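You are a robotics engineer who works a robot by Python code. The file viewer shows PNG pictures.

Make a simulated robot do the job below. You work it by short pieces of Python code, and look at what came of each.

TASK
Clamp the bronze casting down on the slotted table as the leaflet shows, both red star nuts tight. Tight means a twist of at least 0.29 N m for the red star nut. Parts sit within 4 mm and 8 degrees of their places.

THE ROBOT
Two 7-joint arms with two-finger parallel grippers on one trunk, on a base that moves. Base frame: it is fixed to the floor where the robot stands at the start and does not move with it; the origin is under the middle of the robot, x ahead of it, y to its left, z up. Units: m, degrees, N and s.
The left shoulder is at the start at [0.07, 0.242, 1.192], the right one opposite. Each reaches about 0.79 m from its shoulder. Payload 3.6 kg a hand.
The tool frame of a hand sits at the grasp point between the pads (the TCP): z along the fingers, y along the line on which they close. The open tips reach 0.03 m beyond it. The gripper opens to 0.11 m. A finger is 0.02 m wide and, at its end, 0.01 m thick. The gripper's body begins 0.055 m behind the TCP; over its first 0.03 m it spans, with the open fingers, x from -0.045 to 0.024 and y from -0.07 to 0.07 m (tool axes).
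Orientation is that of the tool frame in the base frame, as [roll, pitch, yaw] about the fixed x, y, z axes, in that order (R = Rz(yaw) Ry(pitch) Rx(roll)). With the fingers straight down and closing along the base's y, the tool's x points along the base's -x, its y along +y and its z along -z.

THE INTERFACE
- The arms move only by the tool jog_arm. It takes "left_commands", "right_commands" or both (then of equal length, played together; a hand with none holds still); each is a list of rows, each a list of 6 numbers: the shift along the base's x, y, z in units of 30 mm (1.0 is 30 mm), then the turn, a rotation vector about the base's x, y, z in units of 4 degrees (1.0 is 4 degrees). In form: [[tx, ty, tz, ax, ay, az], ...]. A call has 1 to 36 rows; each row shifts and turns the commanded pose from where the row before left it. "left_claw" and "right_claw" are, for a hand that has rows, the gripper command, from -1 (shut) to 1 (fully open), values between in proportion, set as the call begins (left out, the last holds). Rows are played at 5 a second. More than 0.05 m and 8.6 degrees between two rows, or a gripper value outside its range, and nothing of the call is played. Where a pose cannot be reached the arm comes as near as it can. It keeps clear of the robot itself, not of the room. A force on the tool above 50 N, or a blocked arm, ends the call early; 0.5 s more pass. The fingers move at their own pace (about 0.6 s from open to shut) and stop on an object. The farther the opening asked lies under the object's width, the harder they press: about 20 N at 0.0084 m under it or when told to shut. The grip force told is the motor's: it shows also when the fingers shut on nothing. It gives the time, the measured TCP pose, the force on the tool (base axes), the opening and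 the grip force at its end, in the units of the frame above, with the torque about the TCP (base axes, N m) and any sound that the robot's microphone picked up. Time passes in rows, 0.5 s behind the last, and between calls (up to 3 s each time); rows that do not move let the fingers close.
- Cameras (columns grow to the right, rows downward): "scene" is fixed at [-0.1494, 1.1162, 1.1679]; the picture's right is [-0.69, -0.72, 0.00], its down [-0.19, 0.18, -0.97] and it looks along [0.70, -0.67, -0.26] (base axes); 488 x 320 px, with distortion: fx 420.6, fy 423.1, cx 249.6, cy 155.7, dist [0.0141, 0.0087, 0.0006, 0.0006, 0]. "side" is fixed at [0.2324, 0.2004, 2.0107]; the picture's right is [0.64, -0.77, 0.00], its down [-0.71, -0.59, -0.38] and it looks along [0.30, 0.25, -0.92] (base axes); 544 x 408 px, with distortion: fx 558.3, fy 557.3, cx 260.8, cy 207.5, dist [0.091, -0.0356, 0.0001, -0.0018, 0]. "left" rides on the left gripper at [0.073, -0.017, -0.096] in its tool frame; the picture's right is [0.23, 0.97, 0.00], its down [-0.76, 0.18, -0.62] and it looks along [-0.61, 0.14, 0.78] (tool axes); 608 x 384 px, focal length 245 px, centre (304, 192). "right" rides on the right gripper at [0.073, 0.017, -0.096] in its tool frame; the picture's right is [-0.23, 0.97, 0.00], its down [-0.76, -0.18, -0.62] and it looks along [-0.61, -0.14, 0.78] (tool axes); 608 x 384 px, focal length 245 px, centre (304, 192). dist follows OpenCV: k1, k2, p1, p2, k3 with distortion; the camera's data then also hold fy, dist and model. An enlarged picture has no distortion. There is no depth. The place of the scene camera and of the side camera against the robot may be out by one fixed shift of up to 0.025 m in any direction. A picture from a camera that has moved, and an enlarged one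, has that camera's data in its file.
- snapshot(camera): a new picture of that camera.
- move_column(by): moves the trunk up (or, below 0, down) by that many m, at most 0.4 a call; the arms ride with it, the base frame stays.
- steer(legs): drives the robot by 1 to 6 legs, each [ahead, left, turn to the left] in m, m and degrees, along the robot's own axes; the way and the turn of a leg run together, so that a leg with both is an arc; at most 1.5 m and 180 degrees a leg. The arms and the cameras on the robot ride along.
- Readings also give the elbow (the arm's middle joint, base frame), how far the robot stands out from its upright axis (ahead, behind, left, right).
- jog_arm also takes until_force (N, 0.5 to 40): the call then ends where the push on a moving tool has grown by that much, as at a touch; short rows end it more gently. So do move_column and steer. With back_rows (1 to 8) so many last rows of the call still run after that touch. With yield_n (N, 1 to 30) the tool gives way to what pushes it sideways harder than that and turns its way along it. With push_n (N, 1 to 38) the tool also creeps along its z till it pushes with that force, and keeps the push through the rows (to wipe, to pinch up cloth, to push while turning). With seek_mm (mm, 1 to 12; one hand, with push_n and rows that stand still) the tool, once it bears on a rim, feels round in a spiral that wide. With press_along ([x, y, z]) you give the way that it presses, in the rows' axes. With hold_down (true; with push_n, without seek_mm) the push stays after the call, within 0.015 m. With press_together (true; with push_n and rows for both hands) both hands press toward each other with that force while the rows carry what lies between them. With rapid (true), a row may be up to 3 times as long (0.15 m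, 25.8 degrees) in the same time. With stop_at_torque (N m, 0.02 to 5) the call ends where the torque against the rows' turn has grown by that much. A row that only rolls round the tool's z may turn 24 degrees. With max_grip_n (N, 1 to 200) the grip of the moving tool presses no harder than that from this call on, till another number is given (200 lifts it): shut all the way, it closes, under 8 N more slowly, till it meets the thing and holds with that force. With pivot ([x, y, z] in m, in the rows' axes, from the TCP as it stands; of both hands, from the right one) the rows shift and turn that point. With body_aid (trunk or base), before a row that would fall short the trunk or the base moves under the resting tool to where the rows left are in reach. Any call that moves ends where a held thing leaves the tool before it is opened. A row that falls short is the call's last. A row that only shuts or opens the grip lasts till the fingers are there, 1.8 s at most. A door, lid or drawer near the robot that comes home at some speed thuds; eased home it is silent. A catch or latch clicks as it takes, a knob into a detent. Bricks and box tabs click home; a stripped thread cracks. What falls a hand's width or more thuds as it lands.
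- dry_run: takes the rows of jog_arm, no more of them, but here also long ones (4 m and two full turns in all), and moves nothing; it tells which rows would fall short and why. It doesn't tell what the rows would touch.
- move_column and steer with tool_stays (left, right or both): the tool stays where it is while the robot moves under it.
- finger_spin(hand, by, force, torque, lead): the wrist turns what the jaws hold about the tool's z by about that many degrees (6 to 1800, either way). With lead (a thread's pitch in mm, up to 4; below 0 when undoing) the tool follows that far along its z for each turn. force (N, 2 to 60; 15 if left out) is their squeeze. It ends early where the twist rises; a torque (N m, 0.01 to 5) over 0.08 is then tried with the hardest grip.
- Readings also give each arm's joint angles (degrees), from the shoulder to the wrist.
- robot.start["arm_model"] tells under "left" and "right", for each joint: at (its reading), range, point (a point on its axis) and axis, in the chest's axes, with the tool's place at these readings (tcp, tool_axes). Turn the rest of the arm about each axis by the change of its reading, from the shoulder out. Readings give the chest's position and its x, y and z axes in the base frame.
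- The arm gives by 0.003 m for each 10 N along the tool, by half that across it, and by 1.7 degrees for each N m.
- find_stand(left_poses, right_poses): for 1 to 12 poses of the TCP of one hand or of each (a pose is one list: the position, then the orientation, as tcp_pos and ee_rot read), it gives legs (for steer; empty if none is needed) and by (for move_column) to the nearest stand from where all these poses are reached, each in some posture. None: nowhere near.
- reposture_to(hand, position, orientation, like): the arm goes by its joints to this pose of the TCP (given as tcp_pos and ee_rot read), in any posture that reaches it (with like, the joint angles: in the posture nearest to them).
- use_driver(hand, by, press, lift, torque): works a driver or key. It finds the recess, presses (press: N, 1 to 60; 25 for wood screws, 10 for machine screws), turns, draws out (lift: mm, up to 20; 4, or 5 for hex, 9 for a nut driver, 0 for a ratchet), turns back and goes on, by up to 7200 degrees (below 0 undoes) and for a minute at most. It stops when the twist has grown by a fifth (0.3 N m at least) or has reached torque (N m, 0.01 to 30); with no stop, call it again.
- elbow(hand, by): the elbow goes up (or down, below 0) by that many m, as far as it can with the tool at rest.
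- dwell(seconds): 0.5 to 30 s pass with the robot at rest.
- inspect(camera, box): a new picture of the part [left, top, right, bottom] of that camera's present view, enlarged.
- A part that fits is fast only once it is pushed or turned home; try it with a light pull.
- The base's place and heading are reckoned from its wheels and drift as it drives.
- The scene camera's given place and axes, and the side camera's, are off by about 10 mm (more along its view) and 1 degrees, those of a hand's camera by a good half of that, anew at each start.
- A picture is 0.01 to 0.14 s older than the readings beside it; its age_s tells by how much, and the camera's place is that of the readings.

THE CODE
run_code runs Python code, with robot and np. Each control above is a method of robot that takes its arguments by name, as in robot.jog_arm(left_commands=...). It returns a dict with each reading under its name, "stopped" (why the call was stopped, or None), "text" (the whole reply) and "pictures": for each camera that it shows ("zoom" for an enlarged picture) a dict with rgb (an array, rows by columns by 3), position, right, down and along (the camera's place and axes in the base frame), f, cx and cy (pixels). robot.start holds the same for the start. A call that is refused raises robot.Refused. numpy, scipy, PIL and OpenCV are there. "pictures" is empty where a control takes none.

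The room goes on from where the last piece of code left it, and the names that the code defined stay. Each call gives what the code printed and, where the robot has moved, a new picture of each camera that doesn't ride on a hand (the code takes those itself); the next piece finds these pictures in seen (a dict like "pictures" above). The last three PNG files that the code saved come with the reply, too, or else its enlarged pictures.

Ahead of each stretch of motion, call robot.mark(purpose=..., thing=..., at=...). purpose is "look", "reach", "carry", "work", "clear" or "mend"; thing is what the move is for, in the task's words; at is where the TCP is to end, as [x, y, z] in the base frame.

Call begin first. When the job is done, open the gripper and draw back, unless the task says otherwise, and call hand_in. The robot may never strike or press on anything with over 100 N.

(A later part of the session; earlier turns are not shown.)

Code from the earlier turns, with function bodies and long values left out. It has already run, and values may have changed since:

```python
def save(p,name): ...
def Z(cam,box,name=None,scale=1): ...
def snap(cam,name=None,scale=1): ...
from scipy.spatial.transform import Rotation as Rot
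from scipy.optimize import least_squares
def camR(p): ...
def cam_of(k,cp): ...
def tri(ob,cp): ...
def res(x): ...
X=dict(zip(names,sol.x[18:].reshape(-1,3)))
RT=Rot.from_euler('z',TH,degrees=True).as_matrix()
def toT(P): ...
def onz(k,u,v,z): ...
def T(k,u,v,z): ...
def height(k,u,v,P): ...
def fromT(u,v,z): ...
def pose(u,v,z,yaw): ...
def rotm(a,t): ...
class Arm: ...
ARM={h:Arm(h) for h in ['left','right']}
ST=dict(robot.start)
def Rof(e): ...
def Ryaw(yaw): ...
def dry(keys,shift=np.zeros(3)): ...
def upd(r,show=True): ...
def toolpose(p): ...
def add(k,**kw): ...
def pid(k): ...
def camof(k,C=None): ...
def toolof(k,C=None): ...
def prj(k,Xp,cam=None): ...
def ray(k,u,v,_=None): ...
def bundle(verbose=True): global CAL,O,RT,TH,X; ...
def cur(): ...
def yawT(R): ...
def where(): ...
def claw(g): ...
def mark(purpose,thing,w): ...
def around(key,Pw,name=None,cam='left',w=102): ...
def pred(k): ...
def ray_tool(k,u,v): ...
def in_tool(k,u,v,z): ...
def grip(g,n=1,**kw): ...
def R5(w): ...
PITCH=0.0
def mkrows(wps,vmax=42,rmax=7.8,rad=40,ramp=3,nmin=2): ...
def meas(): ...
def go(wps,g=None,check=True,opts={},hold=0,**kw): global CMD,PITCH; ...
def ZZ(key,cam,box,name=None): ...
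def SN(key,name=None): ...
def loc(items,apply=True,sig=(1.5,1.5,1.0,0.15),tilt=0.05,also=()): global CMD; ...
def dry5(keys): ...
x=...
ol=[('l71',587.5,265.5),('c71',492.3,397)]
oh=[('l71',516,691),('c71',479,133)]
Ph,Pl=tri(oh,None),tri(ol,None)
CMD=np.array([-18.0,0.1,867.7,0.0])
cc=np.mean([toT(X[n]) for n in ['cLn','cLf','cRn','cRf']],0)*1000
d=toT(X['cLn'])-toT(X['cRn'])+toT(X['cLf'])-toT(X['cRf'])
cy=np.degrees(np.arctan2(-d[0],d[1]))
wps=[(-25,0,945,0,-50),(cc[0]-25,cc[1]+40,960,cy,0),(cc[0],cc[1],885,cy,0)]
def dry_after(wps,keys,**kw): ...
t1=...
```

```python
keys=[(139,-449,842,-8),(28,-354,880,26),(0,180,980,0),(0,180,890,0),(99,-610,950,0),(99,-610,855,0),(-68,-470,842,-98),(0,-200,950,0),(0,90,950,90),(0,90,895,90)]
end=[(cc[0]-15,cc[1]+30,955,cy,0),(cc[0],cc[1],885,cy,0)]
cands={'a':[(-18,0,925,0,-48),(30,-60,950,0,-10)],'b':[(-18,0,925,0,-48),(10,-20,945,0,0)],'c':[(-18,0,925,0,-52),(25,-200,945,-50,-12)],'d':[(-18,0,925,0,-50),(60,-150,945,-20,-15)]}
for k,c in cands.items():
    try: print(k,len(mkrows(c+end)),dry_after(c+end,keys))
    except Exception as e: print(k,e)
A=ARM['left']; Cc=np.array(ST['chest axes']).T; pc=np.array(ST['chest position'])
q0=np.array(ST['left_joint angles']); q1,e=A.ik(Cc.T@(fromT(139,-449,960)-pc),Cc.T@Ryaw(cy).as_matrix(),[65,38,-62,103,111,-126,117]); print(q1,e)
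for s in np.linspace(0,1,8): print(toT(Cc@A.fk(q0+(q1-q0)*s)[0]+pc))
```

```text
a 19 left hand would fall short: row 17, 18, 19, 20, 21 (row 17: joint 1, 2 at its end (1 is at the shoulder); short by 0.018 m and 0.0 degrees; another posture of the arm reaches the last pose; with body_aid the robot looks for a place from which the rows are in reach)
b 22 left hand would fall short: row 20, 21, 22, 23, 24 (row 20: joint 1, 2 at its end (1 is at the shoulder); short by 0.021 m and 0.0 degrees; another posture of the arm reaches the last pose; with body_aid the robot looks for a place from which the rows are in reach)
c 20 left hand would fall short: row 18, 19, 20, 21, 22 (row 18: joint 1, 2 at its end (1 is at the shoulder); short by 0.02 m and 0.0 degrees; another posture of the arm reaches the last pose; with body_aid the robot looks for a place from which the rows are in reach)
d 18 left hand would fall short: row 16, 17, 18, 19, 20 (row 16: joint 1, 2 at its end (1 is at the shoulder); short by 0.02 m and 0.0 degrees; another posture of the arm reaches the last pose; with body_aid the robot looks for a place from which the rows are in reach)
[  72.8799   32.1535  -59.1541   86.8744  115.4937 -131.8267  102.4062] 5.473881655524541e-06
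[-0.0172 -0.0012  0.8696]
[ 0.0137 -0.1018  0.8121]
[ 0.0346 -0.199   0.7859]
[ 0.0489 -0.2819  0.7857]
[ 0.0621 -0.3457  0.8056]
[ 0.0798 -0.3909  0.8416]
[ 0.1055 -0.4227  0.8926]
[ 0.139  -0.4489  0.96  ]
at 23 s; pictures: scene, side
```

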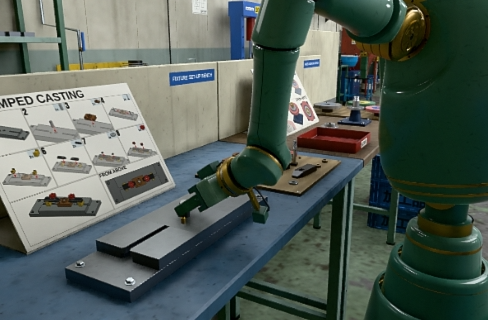

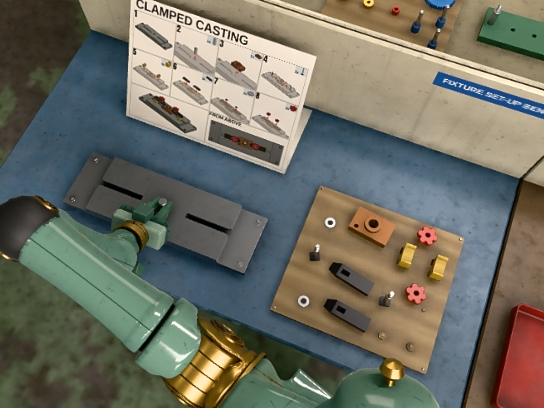

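```python
def sim(wps,q=None,**kw):
    q=np.array(ST['left_joint angles'] if q is None else q); p,R=fromT(*CMD[:3]),R5(np.r_[CMD,PITCH]); Cc=np.array(ST['chest axes']).T; pc=np.array(ST['chest position']); out=[]
    for row in mkrows(wps,**kw):
        for j in range(3):
            p=p+np.array(row[:3])*0.01; R=Rot.from_rotvec(np.array(row[3:])*4/3,degrees=True)*R
            q,e=A.ik(Cc.T@(p-pc),Cc.T@R.as_matrix(),q)
        out.append(np.r_[q,e*1000])
    return np.array(out).round(0)
print(sim(cands['a']+end)); print(sim(cands['c']+end)[-1])
```

```text
[[ 24. 110. -92. 116. 103.  51. -28.   0.]
 [ 23. 115. -89. 119. 106.  44. -26.   0.]
 [ 20. 120. -82. 122. 116.  32. -24.   0.]
 [ 12. 125. -71. 123. 128.  21. -23.   0.]
 [  3. 129. -60. 123. 138.  12. -20.   0.]
 [ -6. 134. -51. 121. 145.   1. -15.   0.]
 [-13. 138. -42. 118. 152. -10.  -8.   0.]
 [-19. 143. -34. 117. 157. -15.  -2.   0.]
 [-23. 146. -27. 118. 150. -16.  10.   3.]
 [-24. 146. -18. 118. 136. -22.  31.   0.]
 [-28. 146.  -9. 117. 131. -28.  43.   0.]
 [-32. 146.   1. 114. 130. -35.  51.   0.]
 [-37. 146.  11. 111. 130. -42.  58.   0.]
 [-43. 146.  22. 106. 130. -50.  64.   0.]
 [-51. 146.  34. 100. 130. -61.  70.   0.]
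 [-63. 146.  49.  93. 126. -71.  77.   0.]
 [-65. 146.  50.  88. 125. -68.  75.  43.]
 [-65. 146.  48.  85. 125. -65.  74.  73.]
 [-65. 146.  48.  84. 125. -64.  74.  83.]]
[-65. 146.  48.  84. 125. -64.  74.  83.]
at 23 s; pictures: none, as the robot has not moved
```

```python
w1=[(-20,0,915,0,-52),(0,-50,1000,0,-30)]
qa=sim(w1)[-1][:7]; tgt=(cc[0]-15,cc[1]+25,985,cy)
q1,e=A.ik(Cc.T@(fromT(*tgt[:3])-pc),Cc.T@Ryaw(cy).as_matrix(),[68,42,-60,100,115,-128,110]); print(qa,q1,e)
for s in np.linspace(0,1,8):
    p_,R_,J_,Pp=A.fk(qa+(q1-qa)*s,True); print(toT(Cc@p_+pc),toT(Cc@Pp[3]+pc))
mark('clear','locating pin',w1[-1])
grip(32)
mark('reach','bronze casting',(cc[0],cc[1],841))
r=go(w1,g=110,rad=25)
around('c81',fromT(0,0,865),'c.png',cam='scene',w=82); print(prj('c81',fromT(0,0,868.9)))
qa=np.array(ST['left_joint angles'])
for s in np.linspace(0,1,8):
    p_,R_,J_,Pp=A.fk(qa+(q1-qa)*s,True); print(toT(Cc@p_+pc),toT(Cc@Pp[3]+pc))
```

```text
[ 10. 140. -60. 130. 135.   6. -11.] [  75.466    38.2159  -60.6354   94.0714  122.3036 -133.5777  106.525 ] 4.754822868673386e-05
[ 0.0016 -0.055   0.9987] [-0.2327 -0.0675  1.4164]
[-0.0038 -0.0981  0.9514] [-0.2418 -0.0137  1.3534]
[-0.0029 -0.1508  0.9179] [-0.2329  0.0167  1.2805]
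[ 0.005  -0.2061  0.8985] [-0.2052  0.0214  1.2087]
[ 0.0217 -0.2603  0.893 ] [-0.162   0.0005  1.1488]
[ 0.0486 -0.3129  0.9028] [-0.11   -0.0434  1.1093]
[ 0.0847 -0.3663  0.9317] [-0.0584 -0.1059  1.095 ]
[ 0.1241 -0.4242  0.985 ] [-0.0168 -0.1809  1.1064]
t 23.2 stop: None | T [-16.6  -2.8 867.6] rot [ -0.42 -55.    -0.35] F [0.5, 0.1, -0.9] M [0.0, -0.02, 0.02] gap 0.032 g 0.0 q [23.9, 108.1, -93.0, 114.9, 101.7, 52.9, -28.5] {'left_mean force': [-0.17, 0.18, 0.69], 'right_mean force': [-0.08, 0.04, 0.31], "left joints allow a turn about the tool's z of": [140.0, -200.0]}
   meas [-16.8  -2.5 867.3  -0.2] meas-cmd [ 1.2 -2.6 -0.4 -0.2]
7 rows t 25.1 stop: None | T [  -0.6  -52.2 1000.2] rot [  0.07 -30.2   -0.14] F [0.0, -0.1, -0.2] M [-0.03, 0.0, 0.0] gap 0.1102 g 0.1 q [10.1, 140.8, -60.5, 130.3, 134.2, 6.2, -9.5] {"left joints allow a turn about the tool's z of": [190.0, -210.0]}
   meas [ -0.5 -52.2 999.6   0. ] meas-cmd [-0.5 -2.2 -0.4  0. ]
[496.4728 308.8787]
[-0.0007 -0.0522  1.0014] [-0.2343 -0.0702  1.4193]
[-0.0059 -0.0946  0.9529] [-0.2434 -0.0152  1.3564]
[-0.0046 -0.1471  0.9184] [-0.2344  0.0162  1.2831]
[ 0.004  -0.2028  0.8982] [-0.2065  0.0217  1.2108]
[ 0.0213 -0.2576  0.8924] [-0.163   0.0012  1.1502]
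[ 0.0487 -0.311   0.9022] [-0.1107 -0.0427  1.11  ]
[ 0.0849 -0.3653  0.9314] [-0.0586 -0.1054  1.0952]
[ 0.1241 -0.4242  0.985 ] [-0.0168 -0.1809  1.1064]
at 25 s; pictures: scene, side, c.png
```

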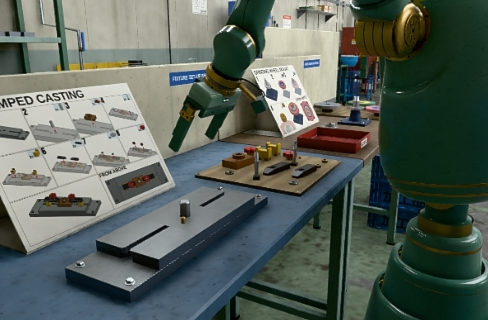

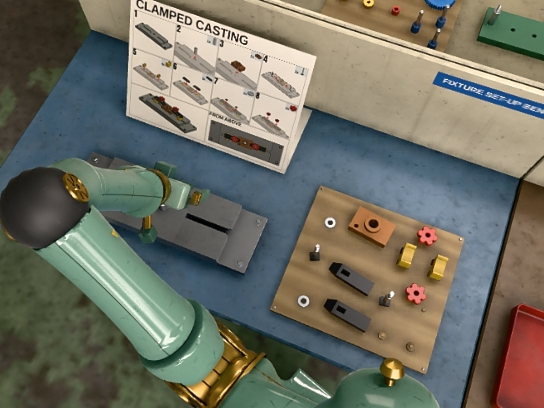

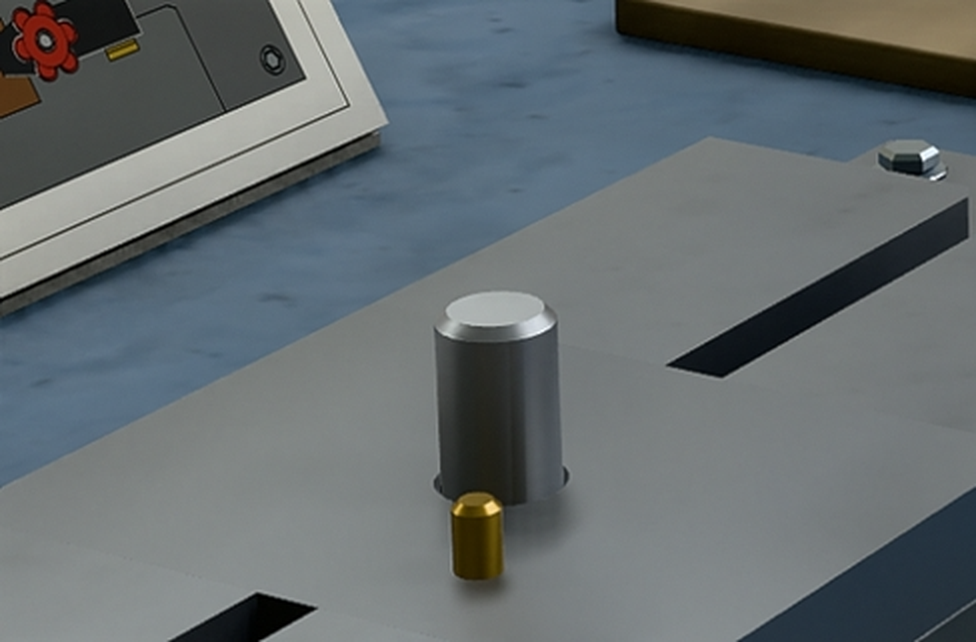

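```python
def simkeys(q,keys):
    out=[]; q=np.array(q,float)
    for a_,b_ in zip(keys[:-1],keys[1:]):
        a_=np.array(a_,float);b_=np.array(b_,float); n=int(max(np.linalg.norm((b_-a_)[:3])/15,abs(b_[3]-a_[3])/4,1))+1
        for s in np.linspace(0,1,n+1)[1:]:
            w=a_+(b_-a_)*s; q,e=A.ik(Cc.T@(fromT(*w[:3])-pc),Cc.T@Ryaw(w[3]).as_matrix(),q)
            out.append(np.r_[w,q,e*1000,toT(Cc@A.fk(q,True)[3][3]+pc)*1000])
    return np.array(out)
def pp(a_,b_,h=965): return [(a_[0],a_[1],h,a_[3]),a_,(a_[0],a_[1],h,a_[3]),(b_[0],b_[1],h,b_[3]),b_,(b_[0],b_[1],h,b_[3])]
job=pp((139,-449,841,-8.5),(0,0,872,0))+pp((28,-354,885,26),(0,180,895,0))[:-1]+[(0,66,895,0),(0,66,965,0)]+pp((-10,-528,885,11.5),(0,-180,895,0))[:-1]+[(0,-66,895,0),(0,-66,965,0)]\
 +pp((100,-540,852,0),(0,112,872,0))+pp((100,-610,852,0),(0,-112,872,0))+pp((-68,-465,841,-98),(0,85,893,90))+pp((9,-447,841,-101),(0,-85,893,-90))\
 +pp((117,-359,839,0),(0,66,908,0))+pp((-76,-367,839,0),(0,-66,908,0))+pp((27,-582,848,0),(0,66,922,0))+pp((163,-569,848,0),(0,-66,922,0))
for like in ([68,42,-60,100,115,-128,110],[85,50,-75,100,125,-110,110],[100,55,-95,100,135,-100,110],[110,50,-110,100,150,-90,110]):
  for z in (1010,):
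    tgt=(cc[0]-15,cc[1]+25,z,cy)
    q1,e=A.ik(Cc.T@(fromT(*tgt[:3])-pc),Cc.T@Ryaw(cy).as_matrix(),like)
    zs=[toT(Cc@A.fk(qa+(q1-qa)*s)[0]+pc)[2] for s in np.linspace(0,1,15)]
    o=simkeys(q1,[tgt]+job)
    print(q1.round(0),'dip',min(zs).round(3),'min',o[:,4:11].min(0).round(0),'max',o[:,4:11].max(0).round(0),'err',o[:,11].max().round(1),'elbow z',o[:,14].min().round(0),o[:,14].max().round(0))
```

```text
[  79.   39.  -62.   94.  127. -136.  109.] dip 0.903 min [ -65.   22.  -75.   56.   74. -141.  -28.] max [ 78. 146.  69. 143. 140. -47. 161.] err 275.4 elbow z 1001.0 1354.0
[  90.   42.  -77.   94.  126. -121.  101.] dip 0.899 min [ -65.    5.  -95.   56.   74. -144.  -22.] max [ 88. 146.  69. 143. 135. -47. 151.] err 268.4 elbow z 959.0 1354.0
[ 101.   42.  -93.   94.  127. -108.   94.] dip 0.893 min [  55.    7. -114.   48.   88. -120.  -36.] max [100. 111. -65. 143. 129. -72. 144.] err 7.4 elbow z 1047.0 1237.0
[ 110.   41. -106.   94.  128.  -98.   89.] dip 0.887 min [  75.    7. -129.   48.   85. -108.  -35.] max [119. 111. -94. 143. 127. -79. 139.] err 7.7 elbow z 1100.0 1233.0
at 25 s; pictures: none, as the robot has not moved
```

```python
tgt=(cc[0]-15,cc[1]+25,1010,cy)
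try:
    r=robot.reposture_to(hand='left',position=[float(x) for x in fromT(*tgt[:3])],orientation=[float(x) for x in Ryaw(cy).as_euler('xyz',degrees=True)],like=[105,42,-99,94,127,-103,92])
    upd(r); PITCH=0.0; CMD=np.array(tgt); print(meas()-CMD, ST['chest position'])
except robot.Refused as e: print('refused',e)
```

```text
t 28.5 stop: None | T [ 124.5 -424.5 1009.6] rot [-8.54 -0.03  0.2 ] F [0.1, -0.1, 0.2] M [0.01, 0.02, -0.01] gap 0.1102 g 0.1 q [104.9, 41.8, -98.9, 94.0, 127.1, -103.4, 92.0] {}
[ 0.2523 -0.2337 -0.8202 -0.1136] [0.2498, 0.0785, 1.1961]
at 29 s; pictures: scene, side
```

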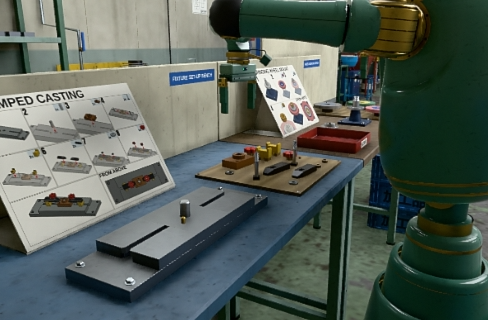

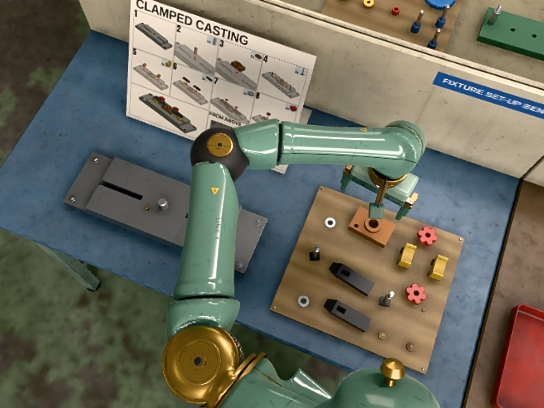

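```python
CMD=CMD+np.array([0,0.6,-0.4,0])
r=go([(cc[0],cc[1],900,cy),(cc[0],cc[1],842,cy)],rad=40,vmax=30)
around('l90',fromT(*cc),'a.png',w=240); pred('l90')
```

```text
9 rows t 30.7 stop: None | T [ 138.2 -451.6  842.1] rot [-8.54  0.08  0.11] F [0.1, -0.7, 0.3] M [0.04, -0.02, 0.0] gap 0.1102 g 0.1 q [84.5, 32.6, -98.9, 78.6, 106.6, -85.7, 81.2] {"left joints allow a turn about the tool's z of": [250.0, -90.0]}
   meas [ 138.5 -451.3  842.4   -8.5] meas-cmd [-0.7 -2.   0.4 -0. ]
l90 {'cLn': (1111.6, 249.0), 'cLf': (912.4, 624.3), 'cRn': (182.3, 47.3), 'cRf': (184.8, 504.7), 'boss': (607.4, 455.2), 'chole': (946.6, 296.1)}
at 31 s; pictures: scene, side, a.png
```

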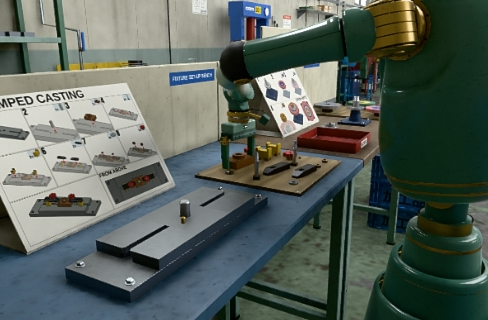

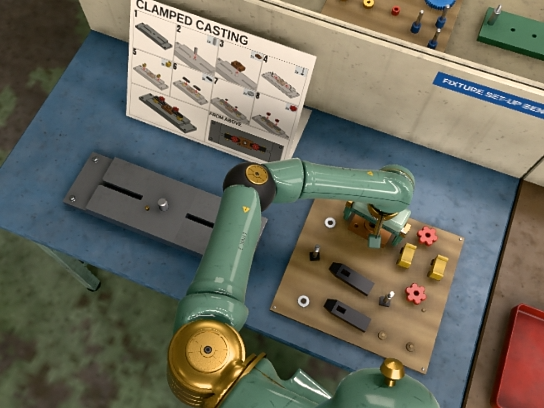

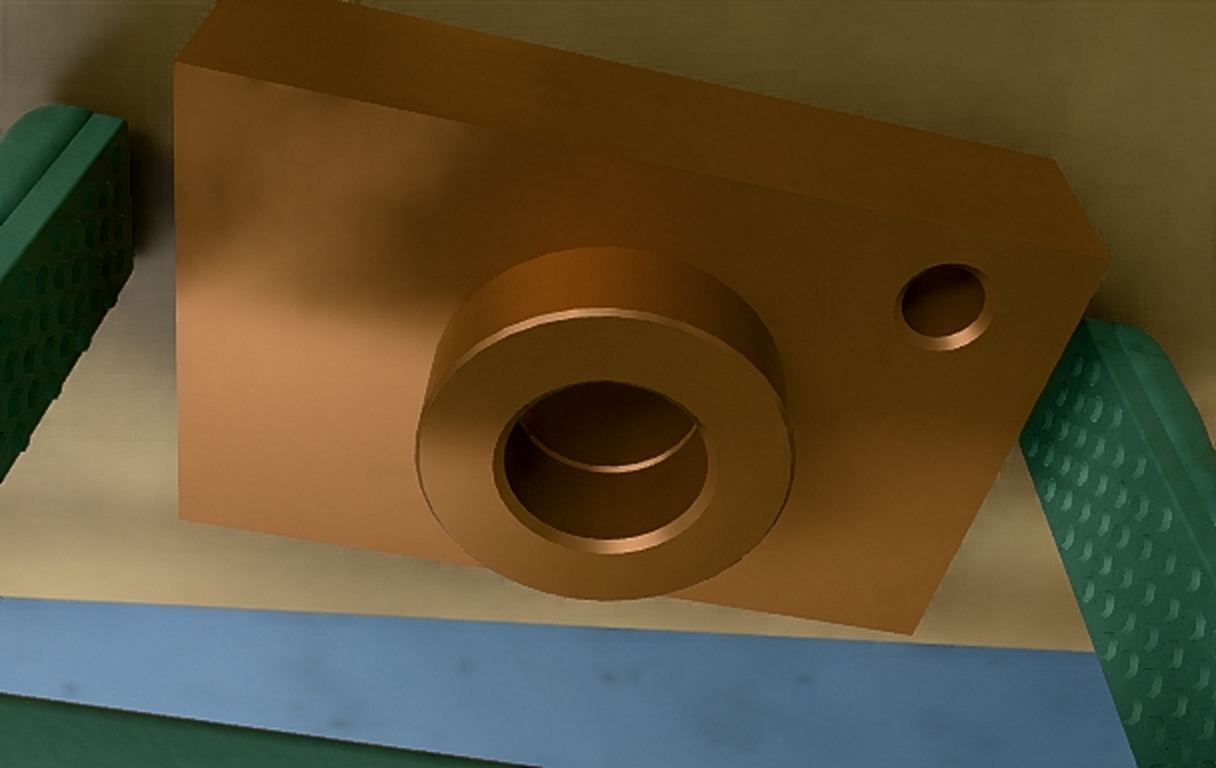

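```python
loc([('l90','cLn',1111,260),('l90','cLf',913,635),('l90','cRn',174,62),('l90','cRf',179,519),('l90','chole',945,308)])
r=grip(0,n=2)
around('l91',fromT(*cc),None,w=240)
mark('carry','bronze casting',(0,0,872))
r=go([(CMD[0],CMD[1],922,CMD[3]),(0,0,928,0),(0,0,912,0)],rad=[50,14],vmax=30)
SN('l92','a.png'); ZZ('l93','left',[175,100,425,258],'b.png'); pred('l92'); around('c93',fromT(0,0,875),'c.png',cam='scene',w=100); pred('c93')
```

```text
loc [ 138.56 -449.    840.5    -8.63    0.01    0.  ] minus cmd [-0.61  0.29 -1.5  -0.14] res [-0.   0.7 -1.2  0.7  0.2 -0.8  0.9 -1.1 -0.   0.2]
t 31.5 stop: None | T [ 138.2 -451.1  842.1] rot [-8.64  0.08  0.11] F [-1.4, 0.9, 1.0] M [-0.19, -0.09, -0.06] gap 0.0898 g 20.2 q [84.5, 32.6, -98.9, 78.6, 106.6, -85.7, 81.1] {'left_mean force': [-0.74, -0.12, 0.14], 'right_mean force': [0.36, -0.45, -0.22], "left joints allow a turn about the tool's z of": [250.0, -90.0]}
   meas [ 138.6 -450.4  842.    -8.6] meas-cmd [ 0.1 -1.4  1.5  0. ]
22 rows t 37.1 stop: None | T [  0.6  -1.2 913.9] rot [-0.04  0.   -0.3 ] F [0.2, -0.1, -9.1] M [0.03, 0.01, 0.04] gap 0.0898 g 19.5 q [93.7, 106.5, -103.3, 103.2, 112.6, -86.4, 38.6] {"left joints allow a turn about the tool's z of": [210.0, -130.0]}
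   meas [  0.4  -1.1 913.8  -0.2] meas-cmd [ 0.4 -1.1  1.8 -0.2]
l92 {'bLn': (1205.2, 199.4), 'bLf': (962.3, 446.2), 'bRf': (36.3, 277.6), 'tLn': (1108.9, 174.3), 'tLf': (873.4, 455.8), 'tRf': (174.4, 334.8), 'hole': (593.5, 262.6), 'sLn': (738.0, 279.9), 'sLf': (726.2, 307.2), 'sRn': (441.6, 213.2), 'sRf': (441.2, 246.2), 'brass': (694.5, 245.4)}
c93 {'bRf': (817.3, 220.3), 'tRf': (668.8, 217.4), 'hole': (500.2, 499.1), 'sLn': (348.0, 604.5), 'sLf': (297.7, 591.5), 'sRn': (680.1, 415.3), 'sRf': (632.5, 405.1), 'brass': (480.9, 517.0), 'W2': (932.4, 79.1)}
at 37 s; pictures: scene, side, a.png, b.png, c.png
```

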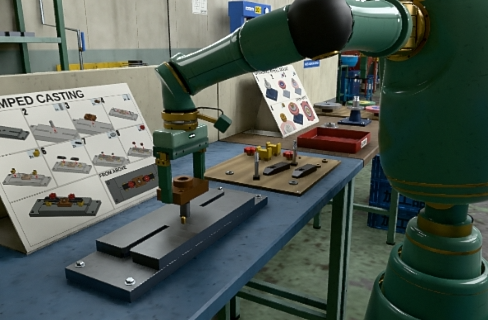

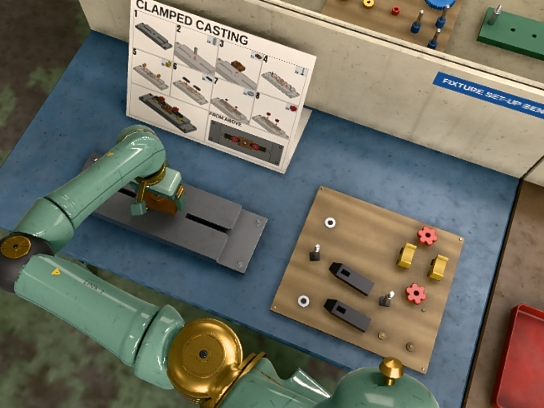

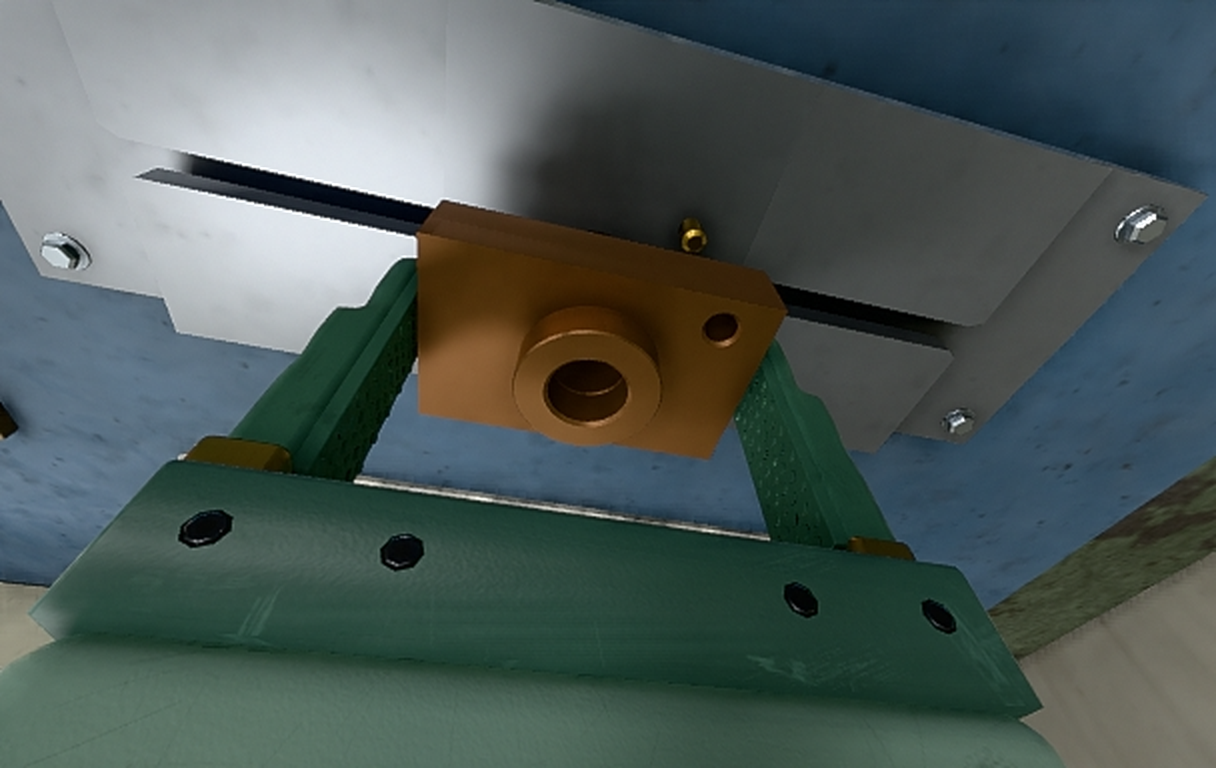

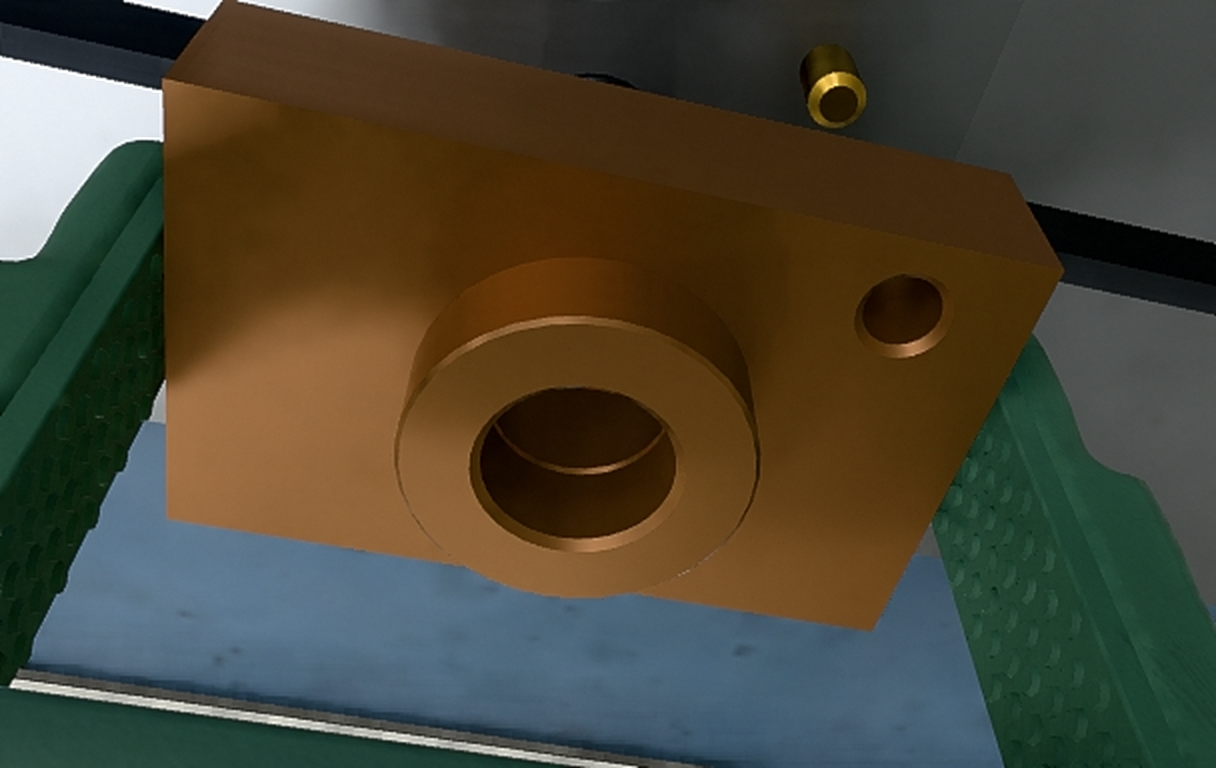

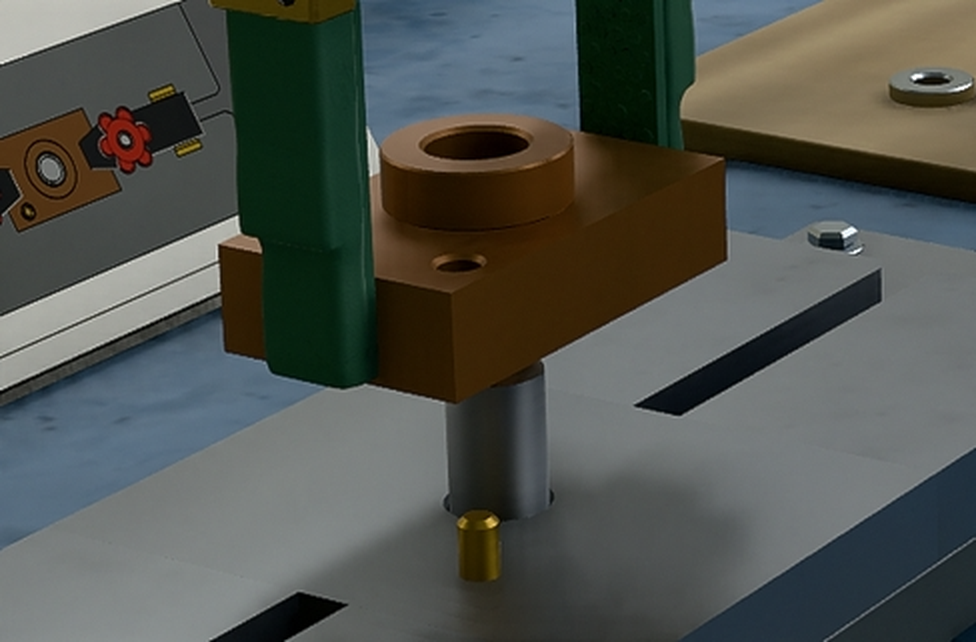

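```python
x=loc([('l93','brass',840,103),('l92','bLn',1207,195),('l92','bLf',962,443),('l92','bRf',41,276),('l92','tLn',1110,170),('l92','tLf',873,453),('l92','tRf',176,332)],apply=False,tilt=0.15,sig=(1.5,1.5,1.5,0.2))
def fitpart(items,x0,sig=(5,5,5,3,2,2)):
    def W(x,p): return fromT(*(x[:3]+Rot.from_euler('zyx',x[3:],degrees=True).apply(p)))
    def res(x): return np.concatenate([(prj(k,W(x,p))-[u,v])/2 for k,p,u,v in items]+[(x-x0)/sig])
    x0=np.array(x0,float); s=least_squares(res,x0); print('part',s.x.round(2),'res',(s.fun[:-6]*2).round(1)); return s.x
xc=fitpart([('l93',(-28,45,22),1065,271),('l93',(28,45,22),874,631),('l93',(-28,-45,22),163,78),('l93',(28,-45,22),167,518),('l93',(-28,45,0),1011,175),
 ('c93',(-28,45,22),451,293),('c93',(28,45,22),219,244),('c93',(-28,-45,22),725,157),('c93',(-28,45,0),455,402),('c93',(28,45,0),224,352),('c93',(-28,-45,0),728,260)],[0,0,880,0,0,0])
```

```text
loc [  0.65  -0.19 913.04  -0.11  -0.03  -0.06] minus cmd [ 0.65 -0.19  1.04 -0.11] res [-0.2 -0.4 -0.7  0.7  1.2  0.6 -1.5 -0.3 -0.4  0.5  1.3  0.   1.   0.5]
part [  1.78  -0.05 880.55  -0.15   0.01  -0.3 ] res [-0.4  1.2 -2.4 -0.1  4.5  1.9  2.2  0.8 -1.4  0.9  2.5 -0.4  1.4 -1.   1.9  0.9  3.4  1.1  2.8 -1.7  1.5 -0.5]
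at 37 s; pictures: none, as the robot has not moved
```

```python
CMD=x[:4].copy()
u_,v_=CMD[0]-1.8,CMD[1]+0.05
r=go([(u_,v_,905,0.05),(u_,v_,868.5,0.05)],rad=2,vmax=4,ramp=0,opts=dict(until_force=9))
around('c94',fromT(0,0,865),'c.png',cam='scene',w=100); print([prj('c94',fromT(*p)) for p in [(-28,45,838.9),(-28,45,860.9),(-28,-45,860.9)]]); ZZ('l94','left',[175,100,425,258],'b.png');
```

```text
12 rows t 40.2 stop: None | T [ -0.2  -1.3 872.4] rot [ 0.26 -0.1   0.  ] F [1.0, -0.3, -4.2] M [0.13, 0.15, -0.02] gap 0.0898 g 20.2 q [91.1, 103.7, -109.2, 100.8, 107.8, -75.8, 35.8] {"left joints allow a turn about the tool's z of": [210.0, -130.0]}
   meas [ -0.5  -1.1 872.3   0.3] meas-cmd [ 0.7 -0.9  3.8  0.2]
[array([474.6526, 560.4975]), array([470.3748, 452.6489]), array([738.2161, 302.8332])]
at 40 s; pictures: scene, side, c.png, b.png
```

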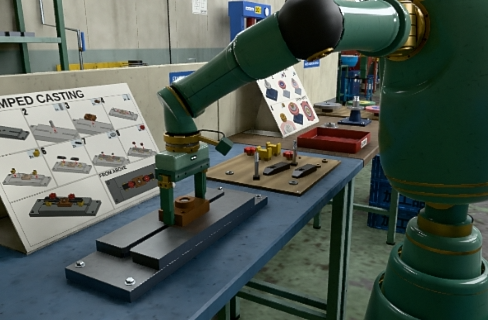

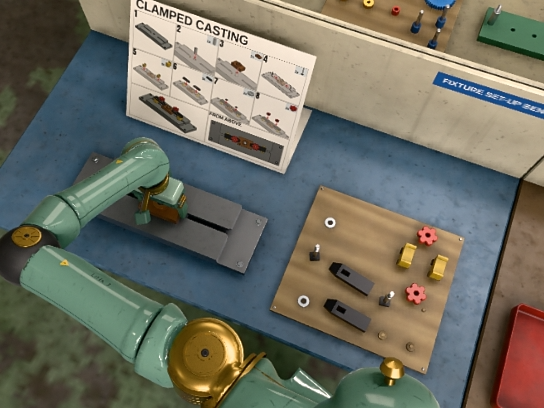

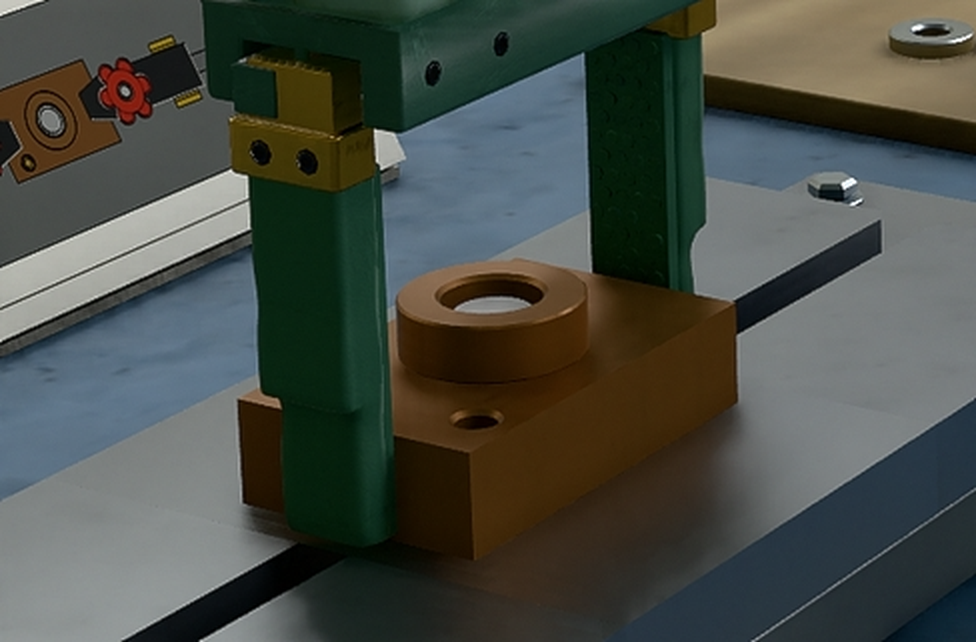

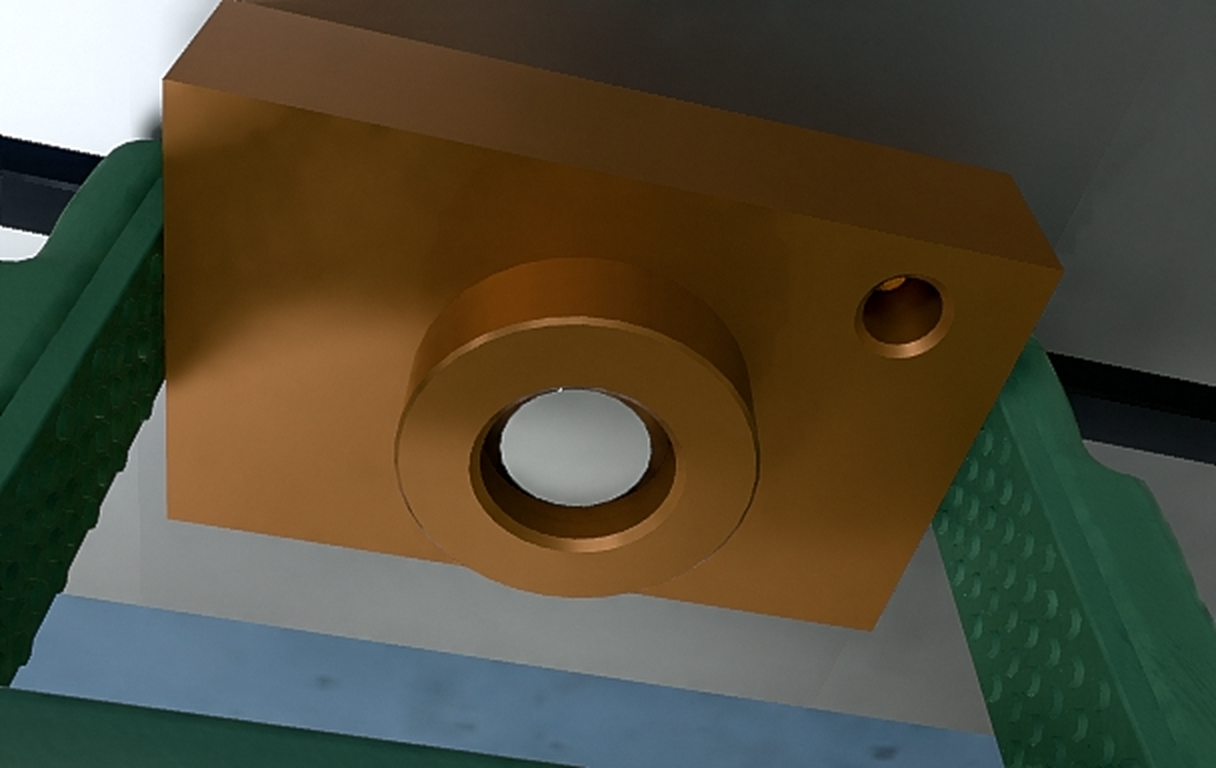

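```python
def go(wps,g=None,check=True,opts={},hold=0,pre=None,**kw):
    global CMD,PITCH
    prer=[]; c0=CMD.copy()
    for d in (pre or []):
        prer.append([float(x) for x in RT@np.array(d,float)/30]+[0,0,0]); CMD=CMD+np.r_[d,0]
    rows=prer+mkrows(wps,**kw)+[[0]*6]*hold; CMD=c0; assert len(rows)<=36,len(rows)
    if check:
        d=robot.dry_run(left_commands=rows)
        if 'every row is in reach' not in d['text']: raise RuntimeError(d['text'])
    a=dict(left_commands=rows,**opts)
    if g is not None: a['left_claw']=claw(g)
    r=robot.jog_arm(**a); print(len(rows),'rows',end=' '); upd(r); w=wps[-1]; CMD=np.array(w[:4],float); PITCH=float(w[4]) if len(w)>4 else 0.0
    m=meas(); r['at']=m
    print('   meas',m.round(1),'meas-cmd',(m-CMD).round(1))
    if r['stopped']:
        print('   !! stopped; CMD set to measured'); CMD=m.copy()
        if not opts: raise RuntimeError(r['stopped'])
    return r
def TT(n): return toT(X[n])*1000
b1=TT('B1')
mark('clear','bronze casting',(CMD[0],CMD[1],872))
r=go([(CMD[0],CMD[1],871.5,CMD[3])],g=104,ramp=0,nmin=1)
mark('reach','T-bolt',(b1[0],b1[1],882.5))
r=go([(CMD[0],CMD[1],940,0),(b1[0],b1[1],945,26.1),(b1[0],b1[1],922,26.1)],rad=[35,20])
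ZZ('l100','left',[200,55,400,181],'a.png'); SN('l101','b.png'); pred('l100'); pred('l101'); around('s100',fromT(0,0,860),'c.png',cam='side',w=92); print([prj('s100',fromT(*p)) for p in [(-28,45,860.9),(28,45,860.9),(-28,-45,860.9),(28,-45,860.9)]])
```

```text
1 rows t 41.8 stop: None | T [ -1.8  -0.3 872.5] rot [ 0.16  0.   -0.  ] F [0.2, 0.1, 1.5] M [0.0, 0.0, 0.03] gap 0.1034 g 0.1 q [91.1, 103.7, -109.0, 100.7, 108.0, -76.0, 35.6] {"left joints allow a turn about the tool's z of": [210.0, -130.0]}
   meas [ -1.1  -0.4 873.1   0.1] meas-cmd [ 0.1 -0.3  1.6  0.1]
14 rows t 45.1 stop: None | T [  27.7 -355.1  923.1] rot [26.26  0.   -0.  ] F [-0.1, 0.7, 0.4] M [0.0, 0.03, -0.01] gap 0.1034 g 0.1 q [91.4, 60.0, -97.7, 120.7, 109.3, -96.1, 133.8] {"left joints allow a turn about the tool's z of": [310.0, -40.0]}
   meas [  27.9 -354.6  922.5   26.3] meas-cmd [ 0.1 -0.5  0.5  0.2]
l100 {'W2': (238.1, 736.9), 'B1': (582.5, 616.0), 'S2kf': (155.3, 88.0)}
l101 {'bLf': (1052.5, 647.4), 'bRn': (973.1, 245.7), 'bRf': (728.2, 427.9), 'tLf': (1037.7, 651.5), 'tRn': (1067.4, 351.4), 'tRf': (808.5, 502.8), 'hole': (1048.0, 547.6), 'sLn': (1089.5, 572.4), 'sLf': (1070.4, 579.8), 'sRn': (1020.7, 510.4), 'sRf': (999.9, 520.0), 'brass': (1113.0, 567.9), 'W2': (478.3, 352.0), 'B1': (591.6, 312.3), 'pin': (307.1, 230.8), 'cLn': (387.8, 328.6), 'cLf': (325.7, 392.7), 'cRn': (170.8, 173.7), 'cRf': (120.8, 269.0), 'boss': (244.5, 313.8), 'chole': (349.2, 320.3), 'S2kn': (508.6, 77.2), 'S2kf': (451.1, 138.6), 'H1b': (73.9, 13.0)}
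[array([262.9705, 457.4192]), array([397.9141, 205.7254]), array([697.1817, 628.3344]), array([826.6621, 371.2722])]
at 45 s; pictures: scene, side, a.png, b.png, c.png
```

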